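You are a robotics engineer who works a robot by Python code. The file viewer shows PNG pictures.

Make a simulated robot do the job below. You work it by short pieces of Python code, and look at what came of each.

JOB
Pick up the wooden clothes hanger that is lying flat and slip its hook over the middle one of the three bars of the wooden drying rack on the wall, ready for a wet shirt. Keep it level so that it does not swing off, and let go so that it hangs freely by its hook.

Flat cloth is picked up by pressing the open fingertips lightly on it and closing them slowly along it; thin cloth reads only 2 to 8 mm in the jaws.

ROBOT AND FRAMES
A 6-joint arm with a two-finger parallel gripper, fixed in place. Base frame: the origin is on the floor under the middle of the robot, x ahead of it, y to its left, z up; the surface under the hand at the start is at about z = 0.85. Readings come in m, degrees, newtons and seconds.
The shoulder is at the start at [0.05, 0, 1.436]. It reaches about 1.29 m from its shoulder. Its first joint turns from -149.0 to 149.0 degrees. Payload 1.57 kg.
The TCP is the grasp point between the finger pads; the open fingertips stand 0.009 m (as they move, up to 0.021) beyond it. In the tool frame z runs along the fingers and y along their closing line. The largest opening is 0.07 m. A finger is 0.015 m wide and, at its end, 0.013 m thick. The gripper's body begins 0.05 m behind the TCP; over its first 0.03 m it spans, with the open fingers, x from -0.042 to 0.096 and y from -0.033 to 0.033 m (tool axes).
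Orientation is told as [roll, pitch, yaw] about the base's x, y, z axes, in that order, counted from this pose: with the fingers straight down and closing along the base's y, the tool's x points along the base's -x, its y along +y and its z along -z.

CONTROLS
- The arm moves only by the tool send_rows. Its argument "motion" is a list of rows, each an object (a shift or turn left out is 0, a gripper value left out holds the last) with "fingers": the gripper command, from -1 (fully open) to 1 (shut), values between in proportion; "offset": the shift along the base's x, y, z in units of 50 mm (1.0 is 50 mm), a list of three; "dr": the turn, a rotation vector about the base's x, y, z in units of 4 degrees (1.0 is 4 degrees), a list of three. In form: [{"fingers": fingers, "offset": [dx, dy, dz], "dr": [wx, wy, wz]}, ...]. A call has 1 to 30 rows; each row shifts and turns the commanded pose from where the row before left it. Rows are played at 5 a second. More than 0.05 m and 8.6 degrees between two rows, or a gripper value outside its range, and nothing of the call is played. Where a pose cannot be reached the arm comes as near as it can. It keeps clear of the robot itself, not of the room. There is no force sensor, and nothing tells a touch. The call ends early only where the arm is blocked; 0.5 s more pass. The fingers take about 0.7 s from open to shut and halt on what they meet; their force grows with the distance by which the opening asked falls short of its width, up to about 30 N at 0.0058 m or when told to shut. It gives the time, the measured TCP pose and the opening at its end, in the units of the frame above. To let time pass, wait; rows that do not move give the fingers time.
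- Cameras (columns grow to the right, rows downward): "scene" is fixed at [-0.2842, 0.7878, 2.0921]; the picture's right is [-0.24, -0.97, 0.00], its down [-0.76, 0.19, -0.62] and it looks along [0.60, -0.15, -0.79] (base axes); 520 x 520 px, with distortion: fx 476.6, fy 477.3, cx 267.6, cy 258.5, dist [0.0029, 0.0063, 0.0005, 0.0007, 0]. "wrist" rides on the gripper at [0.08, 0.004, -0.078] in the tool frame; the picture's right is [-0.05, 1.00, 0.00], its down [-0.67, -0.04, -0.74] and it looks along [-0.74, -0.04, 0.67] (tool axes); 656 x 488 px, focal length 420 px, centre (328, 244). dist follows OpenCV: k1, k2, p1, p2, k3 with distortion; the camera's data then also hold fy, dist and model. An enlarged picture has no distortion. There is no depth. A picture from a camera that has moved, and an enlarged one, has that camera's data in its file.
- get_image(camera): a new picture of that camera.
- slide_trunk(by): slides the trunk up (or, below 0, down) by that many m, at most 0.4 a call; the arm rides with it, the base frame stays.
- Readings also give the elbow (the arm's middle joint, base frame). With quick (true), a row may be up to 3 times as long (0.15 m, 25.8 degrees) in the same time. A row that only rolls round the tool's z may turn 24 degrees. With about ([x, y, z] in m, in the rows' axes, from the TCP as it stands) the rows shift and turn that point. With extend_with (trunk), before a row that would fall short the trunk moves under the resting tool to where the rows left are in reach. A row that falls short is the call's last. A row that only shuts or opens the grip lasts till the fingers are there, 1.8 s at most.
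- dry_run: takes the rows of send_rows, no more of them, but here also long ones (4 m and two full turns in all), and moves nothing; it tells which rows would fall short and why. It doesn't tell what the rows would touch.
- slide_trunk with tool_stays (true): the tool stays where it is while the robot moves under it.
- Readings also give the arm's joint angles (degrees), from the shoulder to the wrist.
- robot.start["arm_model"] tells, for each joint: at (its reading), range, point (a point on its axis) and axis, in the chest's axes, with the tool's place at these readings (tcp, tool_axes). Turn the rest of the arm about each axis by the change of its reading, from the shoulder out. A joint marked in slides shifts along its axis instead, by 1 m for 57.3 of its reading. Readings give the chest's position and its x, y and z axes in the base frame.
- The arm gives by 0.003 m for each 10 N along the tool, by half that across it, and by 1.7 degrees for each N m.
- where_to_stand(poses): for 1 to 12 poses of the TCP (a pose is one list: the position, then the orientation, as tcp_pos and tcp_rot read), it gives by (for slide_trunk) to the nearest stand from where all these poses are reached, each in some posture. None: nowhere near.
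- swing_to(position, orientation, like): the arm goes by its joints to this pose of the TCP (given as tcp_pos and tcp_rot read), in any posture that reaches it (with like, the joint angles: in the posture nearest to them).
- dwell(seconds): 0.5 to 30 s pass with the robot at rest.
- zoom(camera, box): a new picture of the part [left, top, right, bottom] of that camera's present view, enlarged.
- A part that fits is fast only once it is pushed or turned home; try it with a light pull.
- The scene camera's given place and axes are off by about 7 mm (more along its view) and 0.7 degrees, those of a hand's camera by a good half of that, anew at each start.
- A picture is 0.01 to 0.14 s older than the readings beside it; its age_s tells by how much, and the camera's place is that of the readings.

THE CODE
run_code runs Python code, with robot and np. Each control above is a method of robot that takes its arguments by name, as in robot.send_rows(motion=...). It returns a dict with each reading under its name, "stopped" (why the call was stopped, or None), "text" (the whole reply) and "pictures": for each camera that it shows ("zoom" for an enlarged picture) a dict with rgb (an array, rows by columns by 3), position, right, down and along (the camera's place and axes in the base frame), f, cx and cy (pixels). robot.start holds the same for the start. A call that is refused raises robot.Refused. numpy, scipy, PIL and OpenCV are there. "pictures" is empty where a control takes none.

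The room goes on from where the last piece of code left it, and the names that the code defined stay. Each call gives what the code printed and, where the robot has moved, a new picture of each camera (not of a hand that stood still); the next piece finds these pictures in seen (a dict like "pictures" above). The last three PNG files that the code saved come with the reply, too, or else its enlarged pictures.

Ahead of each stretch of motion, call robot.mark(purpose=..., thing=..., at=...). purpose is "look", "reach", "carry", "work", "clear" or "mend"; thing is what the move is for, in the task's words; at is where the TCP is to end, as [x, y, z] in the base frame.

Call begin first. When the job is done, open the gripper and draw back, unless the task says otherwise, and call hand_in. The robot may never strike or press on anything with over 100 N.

Request:
begin()

```text
The code runs in /workdir/runs/start0.
time: 0.0
tcp_pos: [0.9117, -0.1917, 1.2505]
tcp_rot: [0.0, 0.0, 0.0]
opening: 0.0696
joint angles: [12.6, 0.0, 10.3, 12.7, 0.0, -90.0, -12.6]
elbow: [0.812, -0.169, 1.4384]
trunk travel left (down, up): [-0.931, 0.039]
chest position: [0.0002, 0.0005, 1.4361]
chest axes: [[1.0, 0.0, 0.0], [0.0, 1.0, 0.0], [0.0, 0.0, 1.0]]
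at 0 s; pictures: scene, wrist
```

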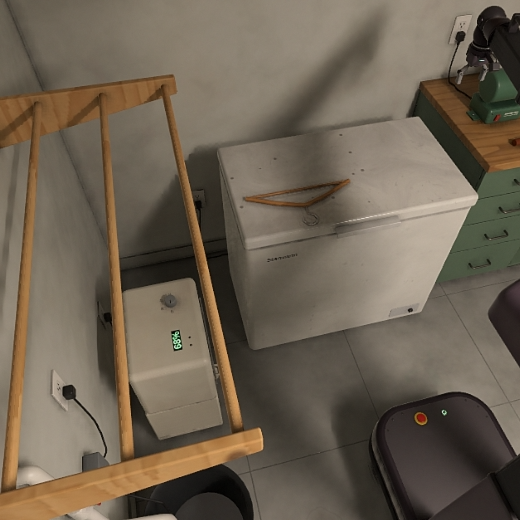

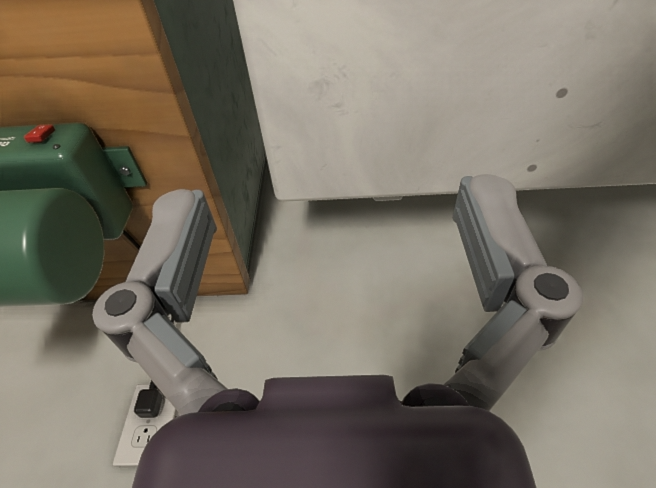

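```python
import json
from PIL import Image
s=robot.start
print({k:v for k,v in s.items() if k not in('pictures','text')})
for c,p in s['pictures'].items():
    print(c,{k:(v if k!='rgb' else v.shape) for k,v in p.items()})
z=robot.zoom(camera='scene',box=[230,140,370,260])
p=z['pictures']['zoom']; print({k:(v if k!='rgb' else v.shape) for k,v in p.items()})
Image.fromarray(p['rgb']).save('z1.png'); Z1=p
z=robot.zoom(camera='scene',box=[0,50,200,250]); Z2=z['pictures']['zoom'];Image.fromarray(Z2['rgb']).save('z2.png')
z=robot.zoom(camera='scene',box=[0,250,280,520]); Z3=z['pictures']['zoom'];Image.fromarray(Z3['rgb']).save('z3.png')
```

```text
{'stopped': None, 'time': 0.0, 'tcp_pos': [0.9117, -0.1917, 1.2505], 'tcp_rot': [0.0, 0.0, 0.0], 'opening': 0.0696, 'joint angles': [12.6, 0.0, 10.3, 12.7, 0.0, -90.0, -12.6], 'elbow': [0.812, -0.169, 1.4384], 'trunk travel left (down, up)': [-0.931, 0.039], 'chest position': [0.0002, 0.0005, 1.4361], 'chest axes': [[1.0, 0.0, 0.0], [0.0, 1.0, 0.0], [0.0, 0.0, 1.0]], 'arm_model': {'at': [12.57, 0.01, 10.33, 12.74, 0.0, -90.0, -12.57], 'range': [[-147.0, 147.0], [0.0, 0.0], [0.0, 18.0], [0.0, 18.0], [-164.0, 164.0], [-115.0, 115.0], [-172.0, 172.0]], 'point': [[0.05, 0.0, -0.1098], [0.05, 0.0, 0.0002], [0.5774, -0.1176, 0.0002], [0.8139, -0.1703, 0.0002], [0.8139, -0.1703, 0.0002], [0.9115, -0.1921, 0.0002], [0.9115, -0.1921, -0.0648]], 'axis': [[0.0, 0.0, -1.0], [0.0, 0.0, 0.0], [0.976, -0.2176, 0.0], [0.976, -0.2176, 0.0], [0.976, -0.2176, 0.0], [-0.2176, -0.976, 0.0], [0.0, 0.0, -1.0]], 'slides': [False, False, True, True, False, False, False], 'tcp': [0.9115, -0.1921, -0.1859], 'tool_axes': [[-1.0, 0.0, 0.0], [0.0, 1.0, 0.0], [0.0, 0.0, -1.0]]}}
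scene {'position': array([-0.2842,  0.7878,  2.0921]), 'right': array([-0.2403, -0.9707,  0.    ]), 'down': array([-0.7634,  0.189 , -0.6177]), 'along': array([ 0.5996, -0.1484, -0.7864]), 'f': 476.6, 'cx': 267.6, 'cy': 258.5, 'fy': 477.3, 'dist': array([0.0029, 0.0063, 0.0005, 0.0007, 0.    ]), 'model': 'radial', 'age_s': 0.035, 'rgb': (520, 520, 3)}
wrist {'position': array([ 0.831 , -0.1878,  1.3274]), 'right': array([ 0.0522,  0.9987, -0.0011]), 'down': array([ 0.6658, -0.0339,  0.7454]), 'along': array([ 0.7443, -0.0396, -0.6667]), 'f': 420.2, 'cx': 328.0, 'cy': 244.0, 'age_s': 0.022, 'rgb': (488, 656, 3)}
{'position': array([-0.2842,  0.7878,  2.0921]), 'right': array([-0.2403, -0.9707,  0.    ]), 'down': array([-0.7634,  0.189 , -0.6177]), 'along': array([ 0.5996, -0.1484, -0.7864]), 'f': 1771.2, 'cx': 139.6, 'cy': 477.0, 'age_s': 0.035, 'rgb': (520, 520, 3)}
at 0 s; pictures: z1.png, z2.png, z3.png
```

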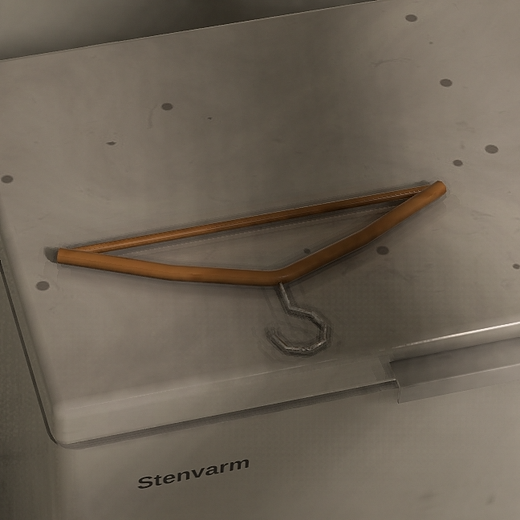

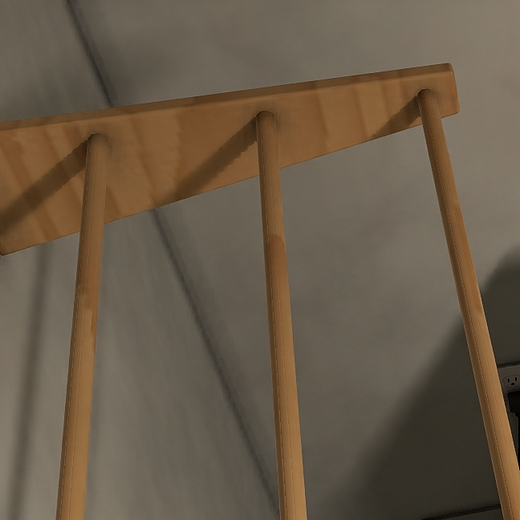

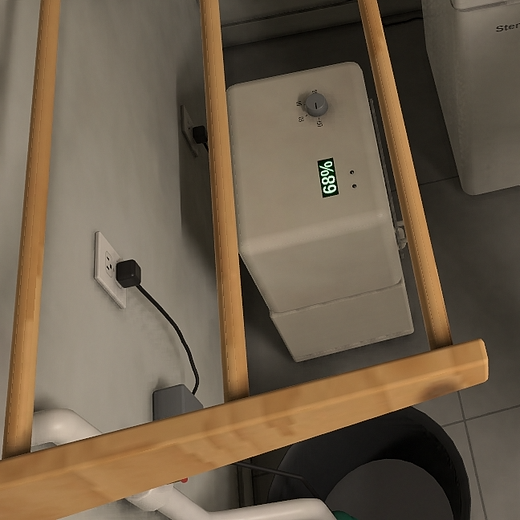

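```python
import cv2
from scipy.spatial.transform import Rotation as Rot
S=s['pictures']['scene']; W0=s['pictures']['wrist']
def ray(p,u,v):
    if 'dist' in p and p.get('dist') is not None:
        K=np.array([[p['f'],0,p['cx']],[0,p.get('fy',p['f']),p['cy']],[0,0,1]])
        x,y=cv2.undistortPoints(np.array([[[u,v]]],float),K,np.array(p['dist']))[0,0]
    else: x,y=(u-p['cx'])/p['f'],(v-p['cy'])/p['f']
    d=p['along']+x*p['right']+y*p['down']; return d/np.linalg.norm(d)
def onz(p,u,v,z):
    d=ray(p,u,v); return p['position']+d*(z-p['position'][2])/d[2]
def proj(p,X):
    q=np.array(X)-p['position']; w=q@p['along']
    return np.array([p['cx']+p['f']*(q@p['right'])/w,p['cy']+p.get('fy',p['f'])*(q@p['down'])/w])
np.set_printoptions(precision=4,suppress=True)
for n,(u,v) in dict(l=(57,256),r=(443,186),neck=(281,278),hb=(300,351),tip=(270,330),hr=(328,330),stem=(291,306)).items():
    print(n,onz(Z1,u,v,0.857))
print('freezer',[onz(S,u,v,0.85) for u,v in [(218,149),(418,117),(478,198),(245,242)]])
print('wrist corner',onz(W0,275,198,0.85),onz(W0,656,183,0.85),onz(W0,234,0,0.85))
print('floor',[onz(S,u,v,0) for u,v in [(122,270),(225,252),(250,350),(420,311)]])
for z in (1.3,1.4,1.5,1.6):
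    print(z,[onz(Z2,u,v,z) for u,v in [(97,138),(266,115),(427,95)]],[onz(Z3,u,v,z) for u,v in [(17,455),(237,398),(441,346)]])
for m in ([dict(offset=[0,0,-4])],[dict(offset=[0,10,-4])],[dict(offset=[0,0,-0.5])]):
    try: print(robot.dry_run(motion=m)['text'])
    except Exception as e: print(e)
print(s['text'])
```

```text
l [0.9452 0.5672 0.857 ]
r [0.949  0.1644 0.857 ]
neck [0.8634 0.3621 0.857 ]
hb [0.7674 0.3723 0.857 ]
tip [0.7999 0.3921 0.857 ]
hr [0.7867 0.3386 0.857 ]
stem [0.8251 0.3636 0.857 ]
freezer [array([1.2569, 0.6131, 0.85  ]), array([ 1.2598, -0.2627,  0.85  ]), array([ 0.7514, -0.2648,  0.85  ]), array([0.7506, 0.611 , 0.85  ])]
wrist corner [ 1.2552 -0.2911  0.85  ] [1.2546 0.2706 0.85  ] [ 0.9813 -0.2935  0.85  ]
floor [array([1.4252, 1.1867, 0.    ]), array([1.4139, 0.6152, 0.    ]), array([0.7845, 0.6113, 0.    ]), array([ 0.791 , -0.2841,  0.    ])]
1.3 [array([1.0207, 1.1382, 1.3   ]), array([1.0211, 0.9577, 1.3   ]), array([1.0176, 0.7794, 1.3   ])] [array([-0.0217,  1.1302,  1.3   ]), array([-0.0197,  0.9513,  1.3   ]), array([-0.0184,  0.7731,  1.3   ])]
1.4 [array([0.8559, 1.0939, 1.4   ]), array([0.8563, 0.9363, 1.4   ]), array([0.8532, 0.7805, 1.4   ])] [array([-0.0548,  1.087 ,  1.4   ]), array([-0.0531,  0.9307,  1.4   ]), array([-0.052 ,  0.7749,  1.4   ])]
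1.5 [array([0.6912, 1.0497, 1.5   ]), array([0.6915, 0.9148, 1.5   ]), array([0.6889, 0.7815, 1.5   ])] [array([-0.088 ,  1.0437,  1.5   ]), array([-0.0865,  0.9101,  1.5   ]), array([-0.0855,  0.7768,  1.5   ])]
1.6 [array([0.5265, 1.0055, 1.6   ]), array([0.5267, 0.8934, 1.6   ]), array([0.5246, 0.7826, 1.6   ])] [array([-0.1211,  1.0005,  1.6   ]), array([-0.1199,  0.8894,  1.6   ]), array([-0.1191,  0.7786,  1.6   ])]
would fall short: row 1 (row 1: the arm can't take that pose from this posture; short by 0.199 m and 0.0 degrees; the last pose is in reach with the trunk moved by -0.2 m; with extend_with the robot looks for a place from which the rows are in reach)
would fall short: row 1 (row 1: the arm can't take that pose from this posture; short by 0.536 m and 0.0 degrees; the last pose is in reach with the trunk moved by -0.2 m; with extend_with the robot looks for a place from which the rows are in reach)
would fall short: row 1 (row 1: the arm can't take that pose from this posture; short by 0.024 m and 0.0 degrees; no clear posture reaches the last pose from here; with extend_with the robot looks for a place from which the rows are in reach)
time: 0.0
tcp_pos: [0.9117, -0.1917, 1.2505]
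tcp_rot: [0.0, 0.0, 0.0]
opening: 0.0696
joint angles: [12.6, 0.0, 10.3, 12.7, 0.0, -90.0, -12.6]
elbow: [0.812, -0.169, 1.4384]
trunk travel left (down, up): [-0.931, 0.039]
chest position: [0.0002, 0.0005, 1.4361]
chest axes: [[1.0, 0.0, 0.0], [0.0, 1.0, 0.0], [0.0, 0.0, 1.0]]
at 0 s; pictures: scene, wrist
```

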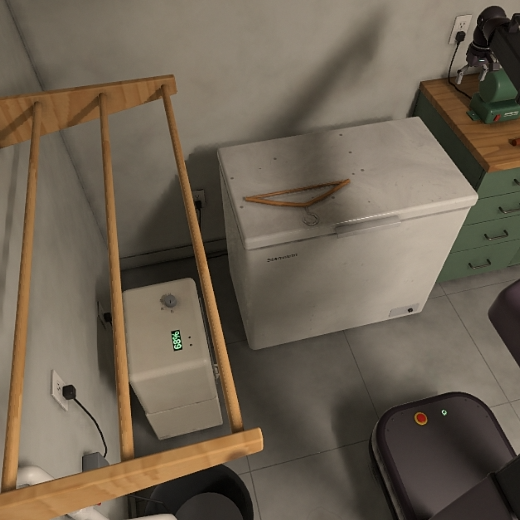

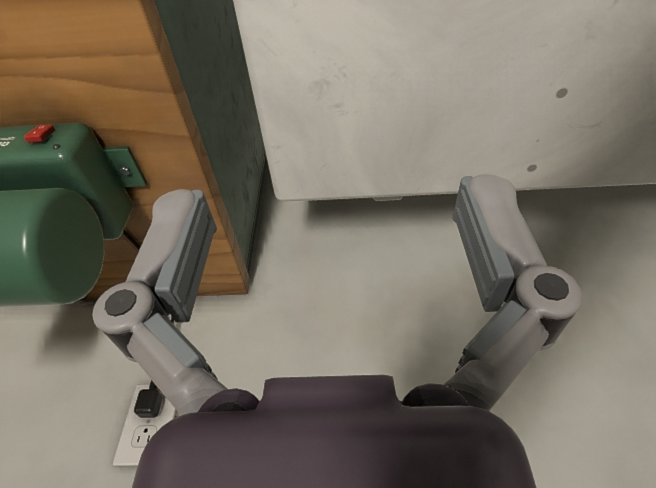

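```python
def zoom(cam,box,name=None):
    p=robot.zoom(camera=cam,box=[float(b) for b in box])['pictures']['zoom']
    if name: Image.fromarray(p['rgb']).save(name)
    return p
Z4=zoom('scene',[275,170,345,240],'z4.png')
Z5=zoom('scene',[420,0,520,130],'z5.png')
Z6=zoom('scene',[0,400,120,520],'z6.png')
print(Z4['f'],Z4['rgb'].shape)
print(robot.where_to_stand(poses=[[0.947,0.366,0.87,0,0,90]])['text'])
```

```text
3542.4 (520, 520, 3)
by: None
at 0 s; pictures: scene, wrist, z4.png, z5.png, z6.png
```

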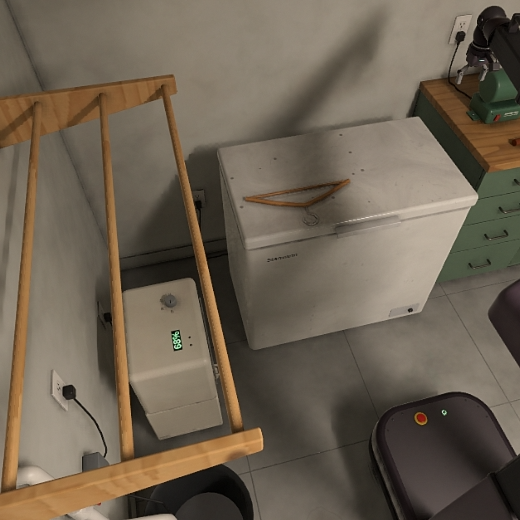

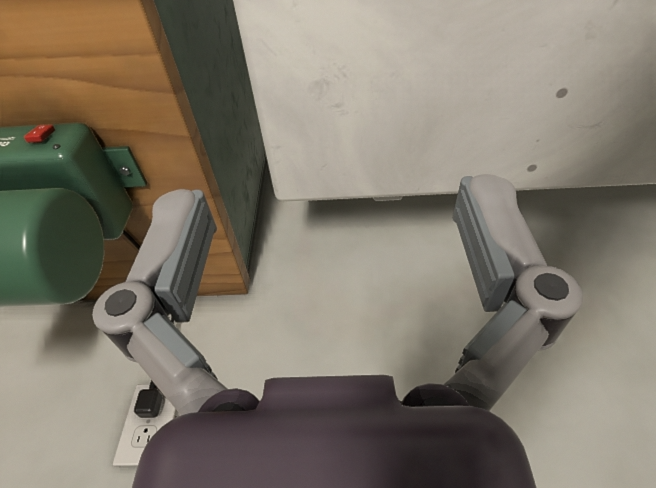

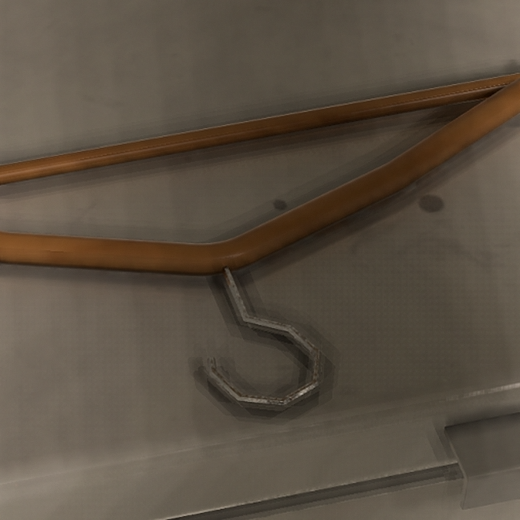

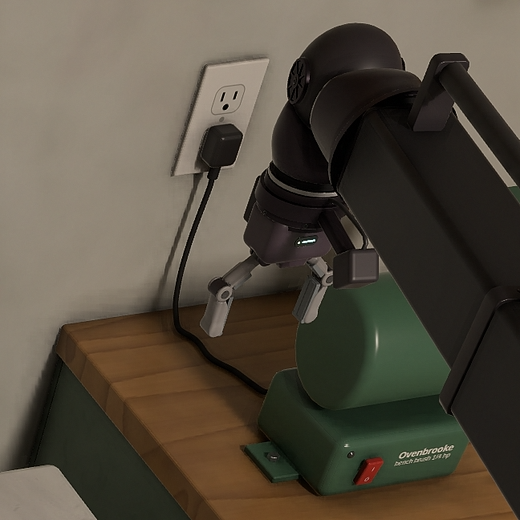

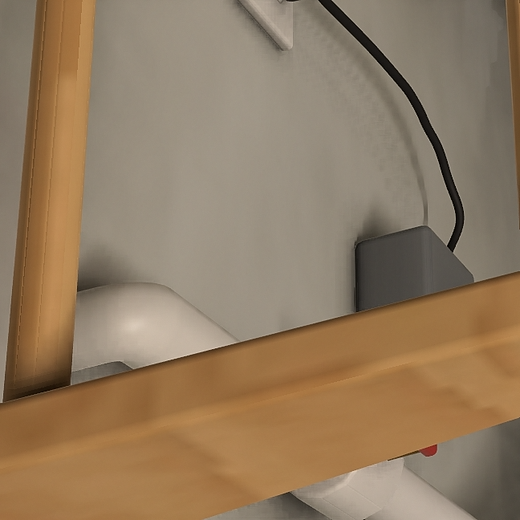

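```python
print(robot.where_to_stand(poses=[[0.947,0.366,0.8505,0,0,90]])['text'])
O=np.array([0.05,0,1.4363]); a=np.array([0.976,-0.2176,0]); l=np.array([0.2176,0.976,0])
def onplane(p,u,v,P,n):
    d=ray(p,u,v); return p['position']+d*((P-p['position'])@n)/(d@n)
print('wrist',proj(Z5,O+0.883*a),'tcp',proj(Z5,[0.9117,-0.1917,1.2505]),'cam',proj(Z5,W0['position']))
for n,(u,v) in dict(tipL=(212,335),tipR=(305,322),posttop=(450,57),postbase=(432,125),rod=(510,140),wr=(348,72),wrtop=(350,24),cam=(357,267)).items():
    X=onplane(Z5,u,v,O,l); print(n,(X-O)@a,X[2]-O[2])
for hw in (0.03,0.04,0.05):
  for n,(u,v) in dict(topedge=(372,112),botedge=(338,195),t2=(487,295),b2=(443,405)).items():
    X=onplane(Z5,u,v,O+hw*l,l); print(hw,n,(X-O)@a,X[2]-O[2])
Z7=zoom('scene',[360,260,520,520],'z7.png')
Z8=zoom('scene',[0,0,130,330],'z8.png')
```

```text
by: -0.4
wrist [371.2294  71.9736] tcp [282.4957 308.3253] cam [367.9907 272.2651]
tipL 0.9890689426749127 -0.2750451654243815
tipR 0.8405488333208907 -0.17188776872356892
posttop 0.7852536236532041 0.05580362644989889
postbase 0.7733204908579361 0.01604455831187912
rod 0.6752485122310824 0.05524445441020931
wr 0.9174162413183521 -0.01610212092375951
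wrtop 0.940852246435053 0.007769740558912774
cam 0.7966230635241359 -0.10069157270868545
0.03 topedge 0.8017746694184931 0.011291474406794233
0.03 botedge 0.8052143313369627 -0.0500049085767722
0.03 t2 0.5766212039851482 0.008162637243394277
0.03 b2 0.5693423959511185 -0.06458922967388347
0.04 topedge 0.7822709898272906 0.02096554666091177
0.04 botedge 0.7856590224241803 -0.03941077768207535
0.04 t2 0.5604970776603084 0.01788367333986307
0.04 b2 0.5533275245267942 -0.05377618813569929
0.05 topedge 0.7627673102360886 0.030639618915029088
0.05 botedge 0.7661037135113979 -0.02881664678737872
0.05 t2 0.544372951335469 0.027604709436331865
0.05 b2 0.5373126531024701 -0.042963146597515545
at 0 s; pictures: scene, wrist, z7.png, z8.png
```

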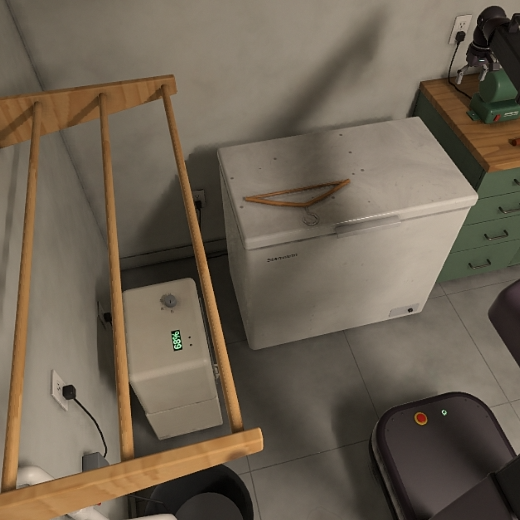

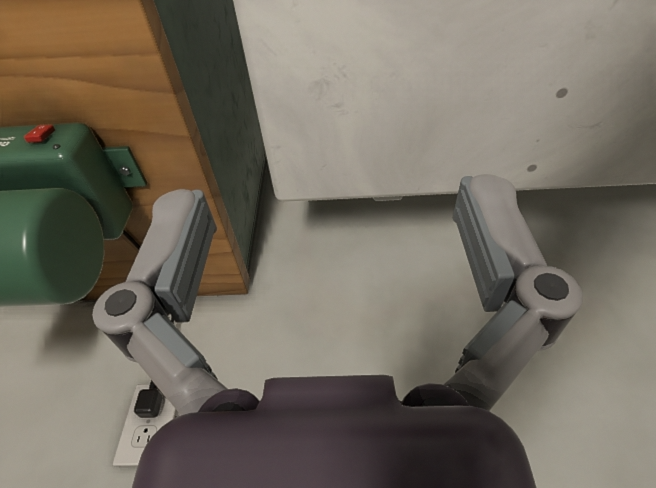

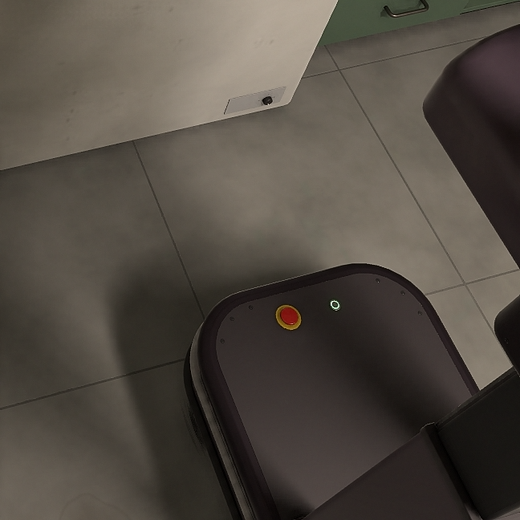

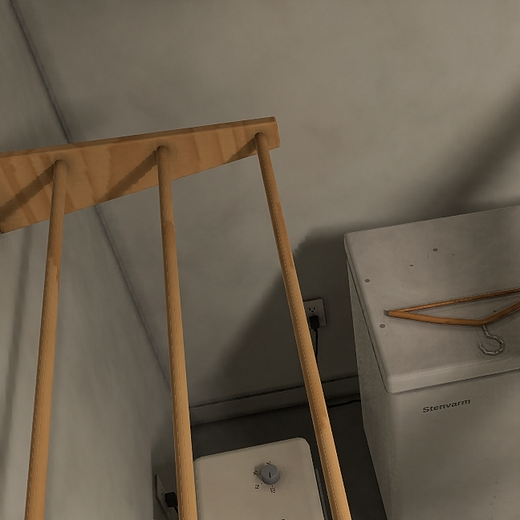

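```python
L=0.1861
R0=Rot.from_matrix(np.array([[-1,0,0],[0,1,0],[0,0,-1.]]))
def Rof(rpy): return Rot.from_euler('xyz',rpy,degrees=True)
cur=dict(s)
def upd(r):
    global cur
    cur=r
    print({k:r[k] for k in ('stopped','time','tcp_pos','tcp_rot','opening','joint angles','chest position')})
    return r
def rows_from(poses,fing=None):
    # poses: list of (pos, Rot) beginning with the present one
    out=[]
    for i in range(1,len(poses)):
        d=(np.array(poses[i][0])-np.array(poses[i-1][0]))/0.05
        w=(poses[i][1]*poses[i-1][1].inv()).as_rotvec(degrees=True)/4
        r=dict(offset=[float(x) for x in d],dr=[float(x) for x in w])
        if fing is not None: r['fingers']=float(fing[i-1] if hasattr(fing,'__len__') else fing)
        out.append(r)
    return out
def ease(n,k=2):
    w=np.array([min(1,(i+1)/(k+0.0),(n-i)/(k+0.0)) for i in range(n)]); return np.r_[0,np.cumsum(w)/w.sum()]
p0=np.array(s['tcp_pos']); p1=np.array([0.935,0.05,p0[2]])
T=ease(12)
poses=[(p0+(p1-p0)*t,Rof([0,0,90*t])) for t in T]
m=rows_from(poses)
print(robot.dry_run(motion=m)['text'])
robot.mark(purpose='reach',thing='wooden clothes hanger',at=[0.947,0.366,0.872])
r=upd(robot.send_rows(motion=m))
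WA=robot.get_image(camera='wrist')['pictures']['wrist']
print({k:v for k,v in WA.items() if k!='rgb'})
```

```text
every row is in reach
{'stopped': None, 'time': 3.0, 'tcp_pos': [0.9338, 0.0494, 1.2503], 'tcp_rot': [-0.1, 0.2, 89.9], 'opening': 0.0696, 'joint angles': [-3.3, 0.0, 10.5, 12.7, -0.1, -89.9, -86.6], 'chest position': [0.0002, 0.0005, 1.4361]}
{'position': array([ 0.9292, -0.0288,  1.3278]), 'right': array([-0.9985,  0.0542, -0.004 ]), 'down': array([0.0333, 0.6682, 0.7433]), 'along': array([ 0.043 ,  0.7421, -0.669 ]), 'f': 420.2, 'cx': 328.0, 'cy': 244.0, 'age_s': 0.041}
at 3 s; pictures: scene, wrist
```

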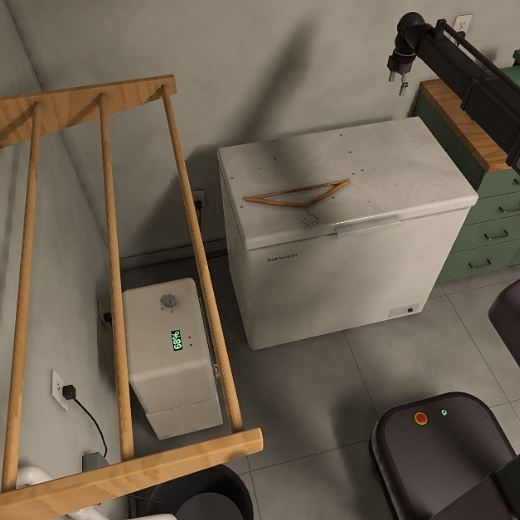

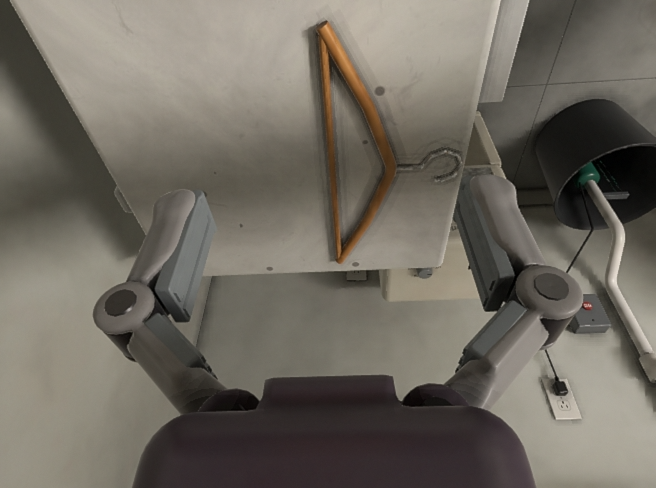

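```python
rA=cur
A1=zoom('wrist',[370,115,480,205],'a1.png')
A2=zoom('wrist',[200,0,560,280],'a2.png')
SA=zoom('scene',[370,10,457,97],'sa.png')
for p in (A1,A2,SA): print({k:(v if k!='rgb' else v.shape) for k,v in p.items()})
```

```text
{'position': array([ 0.9292, -0.0288,  1.3278]), 'right': array([-0.9985,  0.0542, -0.004 ]), 'down': array([0.0333, 0.6682, 0.7433]), 'along': array([ 0.043 ,  0.7421, -0.669 ]), 'f': 2278.3, 'cx': -198.0, 'cy': 699.5, 'age_s': 0.041, 'rgb': (488, 656, 3)}
{'position': array([ 0.9292, -0.0288,  1.3278]), 'right': array([-0.9985,  0.0542, -0.004 ]), 'down': array([0.0333, 0.6682, 0.7433]), 'along': array([ 0.043 ,  0.7421, -0.669 ]), 'f': 732.3, 'cx': 237.4, 'cy': 425.3, 'age_s': 0.041, 'rgb': (488, 656, 3)}
{'position': array([-0.2842,  0.7878,  2.0921]), 'right': array([-0.2403, -0.9707,  0.    ]), 'down': array([-0.7634,  0.189 , -0.6177]), 'along': array([ 0.5996, -0.1484, -0.7864]), 'f': 2853.5, 'cx': -611.8, 'cy': 1484.3, 'age_s': 0.053, 'rgb': (520, 520, 3)}
at 3 s; pictures: a1.png, a2.png, sa.png
```

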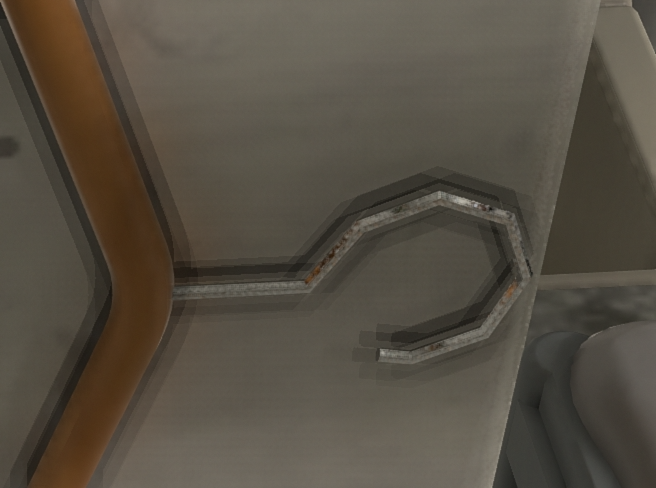

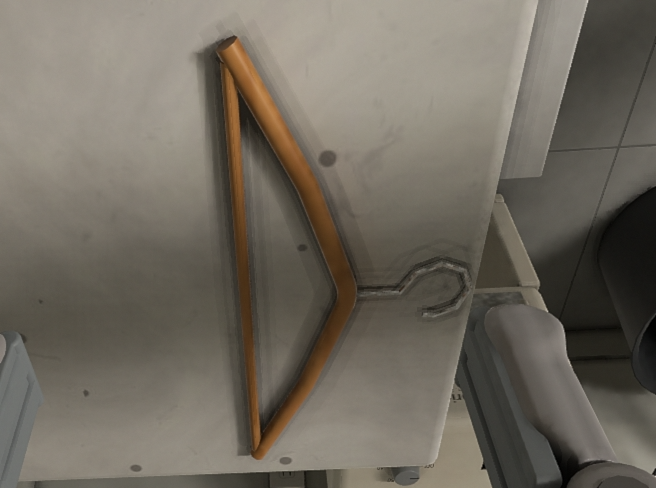

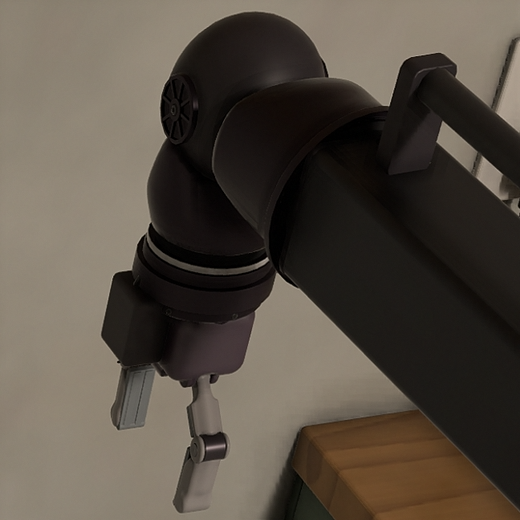

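```python
hookpx=[(174,294),(307,286),(357,228),(441,198),(511,218),(524,275),(484,332),(413,357),(379,355)]
H=np.array([onz(A1,u,v,0.857) for u,v in hookpx]); print(H)
for n,(u,v) in dict(endR=(227,44),endL=(259,455),bar1=(232,110),bar2=(253,420),barm=(246,293),apex=(347,293)).items(): print(n,onz(A2,u,v,0.857))
print('spots',[onz(A2,u,v,0.85) for u,v in [(327,158),(302,247),(136,468),(285,460),(86,393)]])
print('spots scene',[onz(Z1,u,v,0.85) for u,v in [(382,250),(307,251),(7,179),(42,286),(167,106)]])
print('shoulder width',np.linalg.norm(onz(A1,112,290,0.857)-onz(A1,174,290,0.857)),'wire',np.linalg.norm(onz(A1,441,191,0.857)-onz(A1,441,205,0.857)))
print('bar dia',np.linalg.norm(onz(A2,240,293,0.857)-onz(A2,252,293,0.857)))
```

```text
[[0.8553 0.3422 0.857 ]
 [0.8213 0.3414 0.857 ]
 [0.8108 0.3238 0.857 ]
 [0.7912 0.3158 0.857 ]
 [0.7728 0.3227 0.857 ]
 [0.7664 0.3407 0.857 ]
 [0.7735 0.3588 0.857 ]
 [0.7908 0.3663 0.857 ]
 [0.7999 0.3652 0.857 ]]
endR [0.947  0.1466 0.857 ]
endL [0.9402 0.5391 0.857 ]
bar1 [0.9463 0.1873 0.857 ]
bar2 [0.9442 0.4866 0.857 ]
barm [0.944  0.3357 0.857 ]
apex [0.8633 0.3399 0.857 ]
spots [array([0.8828, 0.2276, 0.85  ]), array([0.8993, 0.2995, 0.85  ]), array([1.0692, 0.5625, 0.85  ]), array([0.9139, 0.5569, 0.85  ]), array([1.0982, 0.4493, 0.85  ])]
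spots scene [array([0.8829, 0.2513, 0.85  ]), array([0.8995, 0.3239, 0.85  ]), array([1.0736, 0.5921, 0.85  ]), array([0.9154, 0.5888, 0.85  ]), array([1.1446, 0.404 , 0.85  ])]
shoulder width 0.015939194244829563 wire 0.004254884167734515
bar dia 0.009602913886965181
at 3 s; pictures: none, as the robot has not moved
```

```python
p0=np.array([0.935,0.05,1.2505]); p1=np.array([0.9445,0.342,1.2505])
T=ease(8)
poses=[(p0+(p1-p0)*t,Rof([0,0,90+0.5*t])) for t in T]
m=rows_from(poses,fing=[-1+1.1*t for t in T[1:]])
print(robot.dry_run(motion=m)['text'])
robot.mark(purpose='reach',thing='wooden clothes hanger',at=[0.9445,0.342,0.872])
r=upd(robot.send_rows(motion=m))
WB=robot.get_image(camera='wrist')['pictures']['wrist']; rB=cur
r=upd(robot.slide_trunk(by=-0.30))
WC=robot.get_image(camera='wrist')['pictures']['wrist']; rC=cur
Image.fromarray(WB['rgb']).save('wb.png')
print({k:v for k,v in WC.items() if k!='rgb'})
```

```text
every row is in reach
{'stopped': None, 'time': 5.2, 'tcp_pos': [0.9435, 0.3428, 1.2499], 'tcp_rot': [0.1, 0.3, 90.2], 'opening': 0.0314, 'joint angles': [-21.0, 0.0, 12.6, 14.7, -0.2, -90.2, -69.2], 'chest position': [0.0002, 0.0005, 1.4361]}
{'stopped': None, 'time': 9.1, 'tcp_pos': [0.9441, 0.3427, 0.9492], 'tcp_rot': [0.1, 0.2, 90.3], 'opening': 0.0314, 'joint angles': [-21.0, 0.0, 12.6, 14.7, -0.2, -90.2, -69.3], 'chest position': [0.0003, 0.0005, 1.1371]}
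{'position': array([0.9396, 0.2622, 1.0287]), 'right': array([-0.9989,  0.0476,  0.0023]), 'down': array([0.0337, 0.6704, 0.7413]), 'along': array([ 0.0338,  0.7405, -0.6712]), 'f': 420.2, 'cx': 328.0, 'cy': 244.0, 'age_s': 0.044}
at 9 s; pictures: scene, wrist, wb.png
```

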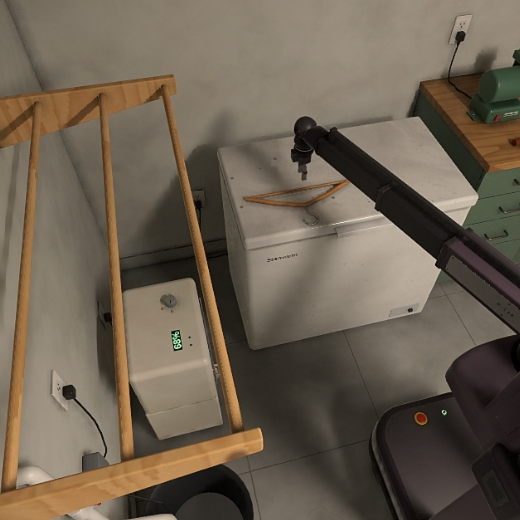

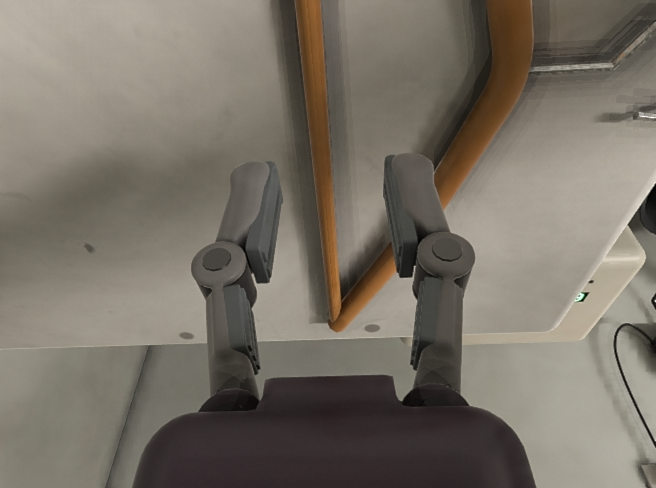

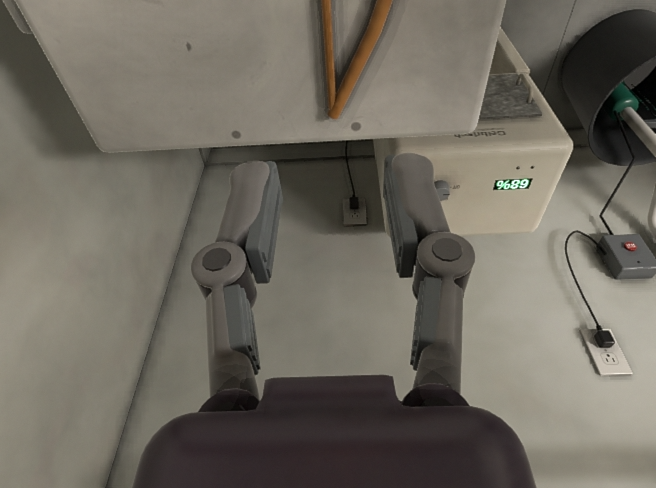

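```python
C1=zoom('wrist',[220,130,450,300],'c1.png')
C2=zoom('wrist',[480,0,656,131],'c2.png')
SC=zoom('scene',[265,110,352,197],'sc.png')
def spot(p,u,v,rad=8):
    g=cv2.GaussianBlur(p['rgb'].astype(float).mean(2),(0,0),0.7)
    u,v=int(round(u)),int(round(v))
    w=g[v-rad:v+rad+1,u-rad:u+rad+1]; bg=np.median(np.r_[w[0],w[-1],w[:,0],w[:,-1]])
    d=bg-w; d=np.clip(d-0.4*d.max(),0,None)
    yy,xx=np.mgrid[-rad:rad+1,-rad:rad+1]
    return (u+(d*xx).sum()/d.sum()+0.5,v+(d*yy).sum()/d.sum()+0.5)
obs={'s1':[(A2,spot(A2,136,468,8)),(WB,spot(WB,236,134)),(WC,spot(WC,186,335,9))],
     's2':[(A2,spot(A2,285,460,8)),(WB,spot(WB,356,126)),(WC,spot(WC,372,328,9))],
     's3':[(A2,spot(A2,86,393)),(WB,spot(WB,189,47)),(WC,spot(WC,89,248))],
     'stem':[(A1,(174,294)),(WC,(530,69))],'bend':[(A1,(307,286)),(WC,(613,66))]}
def tri(o):
    A=np.zeros((3,3));b=np.zeros(3)
    for p,(u,v) in o:
        d=ray(p,u,v);M=np.eye(3)-np.outer(d,d);A+=M;b+=M@p['position']
    X=np.linalg.solve(A,b); return X,[proj(p,X)-np.array(uv) for p,uv in o]
for k,o in obs.items(): print(k,*tri(o))
```

```text
s1 [1.0736 0.5724 0.8461] [array([-2.132 ,  2.8572]), array([ 1.3046, -1.0389]), array([ 0.6768, -1.9324])]
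s2 [0.9155 0.5702 0.8436] [array([-2.2855,  2.5938]), array([ 0.6914, -0.5482]), array([ 1.6646, -2.4598])]
s3 [1.1025 0.4567 0.8466] [array([-2.4353,  2.9941]), array([ 1.6413, -0.8536]), array([ 0.8321, -2.7088])]
stem [0.8528 0.3535 0.8434] [array([0.884 , 1.5007]), array([-0.5812, -0.8774])]
bend [0.8179 0.3522 0.8452] [array([2.0272, 4.3992]), array([-1.2067, -2.6536])]
at 9 s; pictures: c1.png, c2.png, sc.png
```

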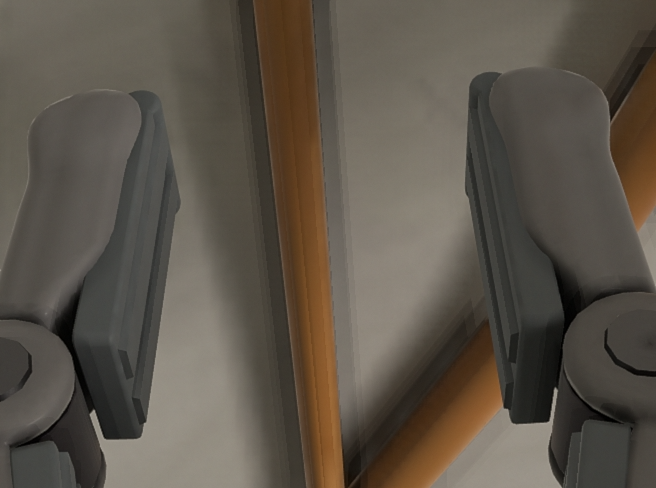

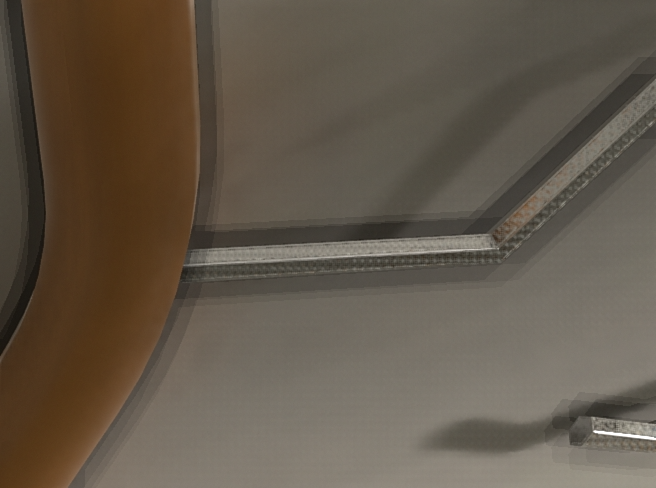

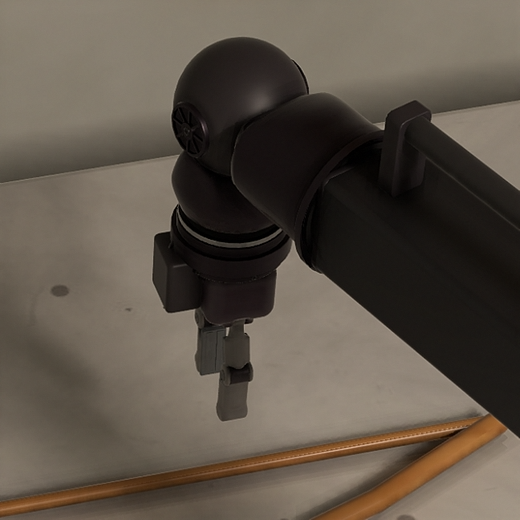

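```python
def toolR(r): return (Rof(r['tcp_rot'])*R0).as_matrix()
def to_tool(p,r):
    Rt=toolR(r); q=dict(p)
    q['position']=Rt.T@(p['position']-np.array(r['tcp_pos']))
    for k in('right','down','along'): q[k]=Rt.T@p[k]
    return q
ct=to_tool(C1,rC); print(ct['position'],ct['right'],ct['down'],ct['along'])
for n,(u,v),y in [('Lnear',(160,97),-1),('Lfar',(180,208),-1),('Rnear',(470,80),1),('Rfar',(465,192),1),('Lbase',(141,436),-1),('Rbase',(511,420),1)]:
    print(n,onplane(ct,u,v,np.array([0,y*0.0157,0]),np.array([0,1.,0])))
C3=zoom('wrist',[225,150,325,225],'c3.png')
C4=zoom('wrist',[350,145,450,220],'c4.png')
im=Image.fromarray(WB['rgb']).resize((1312,976),Image.LANCZOS); im.save('wb2.png')
```

```text
[ 0.0808  0.0051 -0.0792] [-0.0528  0.9986 -0.0007] [-0.6676 -0.0359 -0.7437] [-0.7427 -0.0388  0.6685]
Lnear [-0.0005 -0.0157  0.0292]
Lfar [-0.0174 -0.0157  0.0293]
Rnear [0.0178 0.0157 0.0052]
Rfar [0.006  0.0157 0.0041]
Lbase [-0.0104 -0.0157 -0.0104]
Rbase [ 0.0137  0.0157 -0.0283]
at 9 s; pictures: c3.png, c4.png, wb2.png
```

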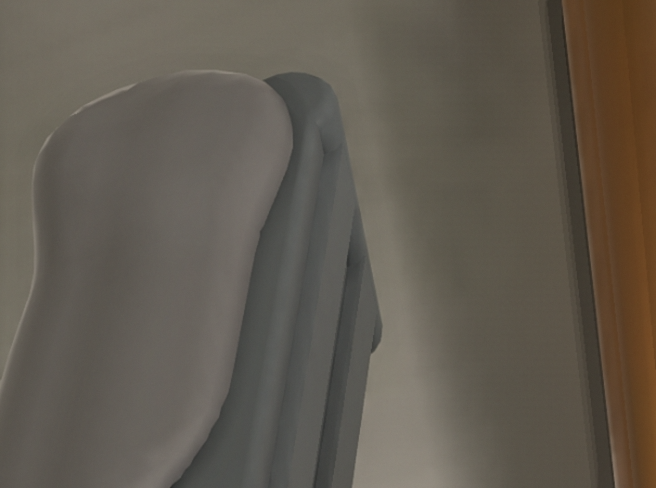

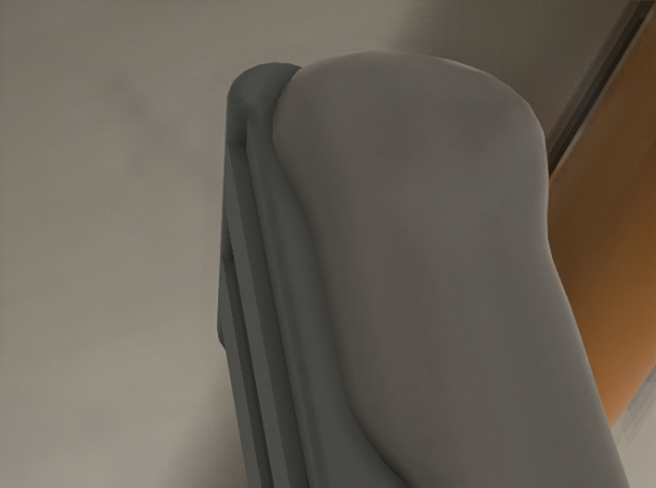

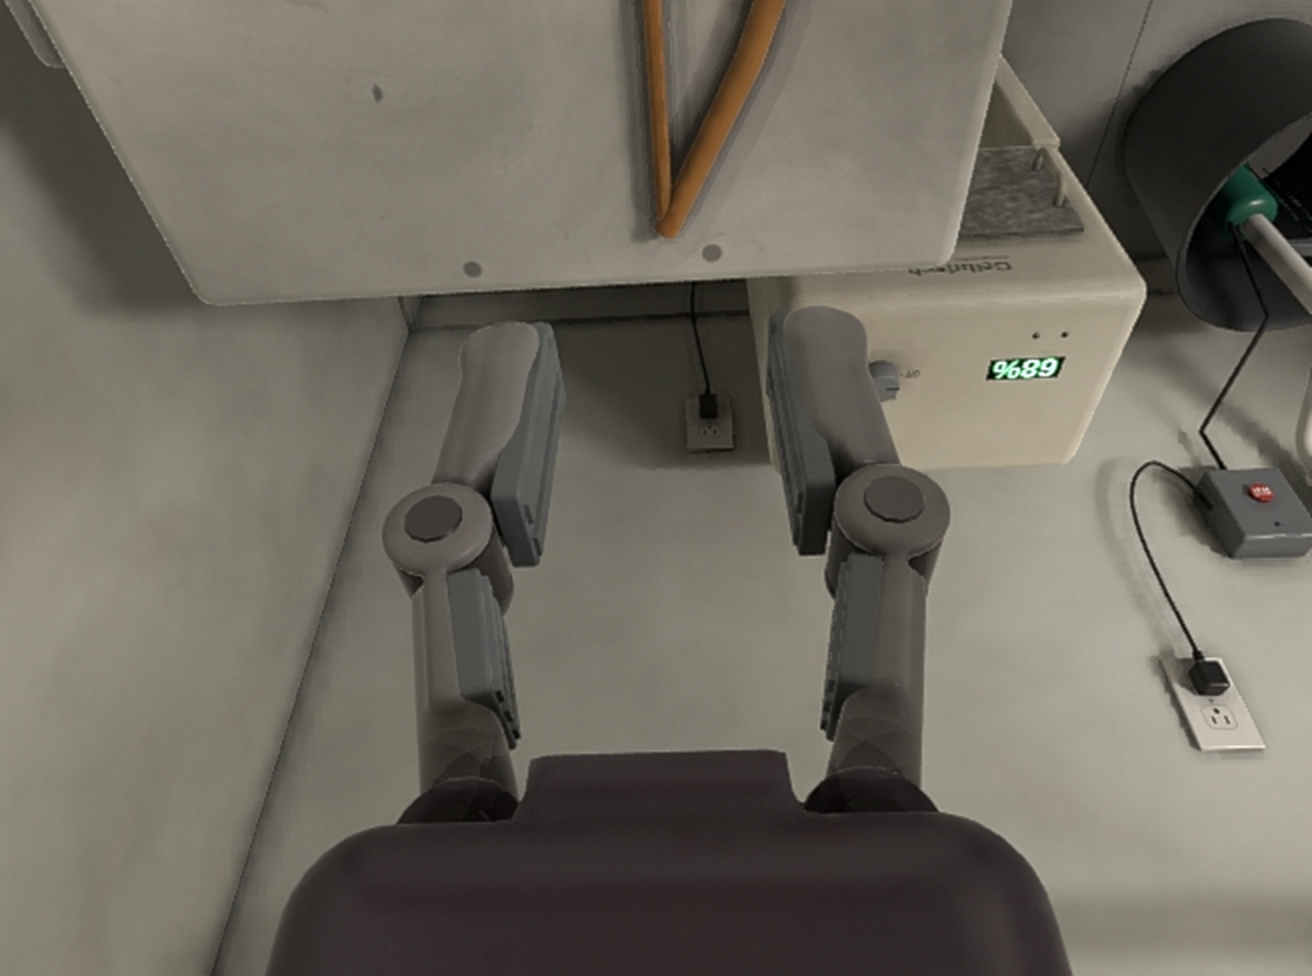

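```python
def crop(p,box,sc,name):
    im=Image.fromarray(p['rgb']).crop(box); im=im.resize((im.width*sc,im.height*sc),Image.BICUBIC); 
    if name: im.save(name)
    return im
for uv in [(561,93),(532,168)]:
    X=onz(W0,*uv,0.85); print(X,proj(Z1,X+np.array([0,0.025,0])))
def circ(p,c,r,angs):
    g=cv2.GaussianBlur(p['rgb'].astype(np.float32).mean(2),(0,0),0.8); pts=[]
    for a in np.radians(angs):
        rr=np.arange(r-14,r+14,0.25); x=c[0]+rr*np.cos(a); y=c[1]+rr*np.sin(a)
        v=cv2.remap(g,x[None].astype(np.float32),y[None].astype(np.float32),cv2.INTER_LINEAR)[0]
        i=np.argmax(np.gradient(v)); pts.append((x[i]+.5,y[i]+.5))
    pts=np.array(pts); A=np.c_[2*pts,np.ones(len(pts))]; sol=np.linalg.lstsq(A,(pts**2).sum(1),rcond=None)[0]
    R=np.sqrt(sol[2]+sol[0]**2+sol[1]**2); return sol[:2],R,np.abs(np.linalg.norm(pts-sol[:2],axis=1)-R).max()
print(circ(Z5,(352,78),55,np.arange(-150,-20,8)))
print(circ(SA,(247,92),80,np.arange(-155,-25,8)))
print(circ(SC,(243,104),66,np.arange(-170,-45,8)))
print(proj(Z5,[0.9115,-0.1916,1.4363]),proj(SA,[0.9338,0.0494+0.001,1.4363]),proj(SC,[0.9441,0.3427,1.1373]))
a=crop(WA,(520,270,640,430),5,None); b=crop(WB,(536,220,656,380),5,None)
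im=Image.new('RGB',(1200,800)); im.paste(a,(0,0)); im.paste(b,(600,0)); im.save('ab.png')
Z9=zoom('scene',[30,350,117,437],'z9.png')
```

```text
[1.1036 0.0809 0.85  ] [444.1455  86.543 ]
[1.2174 0.0809 0.85  ] [409.1735  22.2088]
(array([353.1687,  76.1044]), np.float64(53.27199176481543), np.float64(1.911908329090572))
(array([251.5869,  90.1296]), np.float64(78.0719028704326), np.float64(1.974216570644245))
(array([241.703 , 105.0046]), np.float64(67.6078298211694), np.float64(0.46488817059399423))
[370.7806  72.2569] [278.9214  86.2434] [266.6892  94.4186]
at 9 s; pictures: ab.png, z9.png
```

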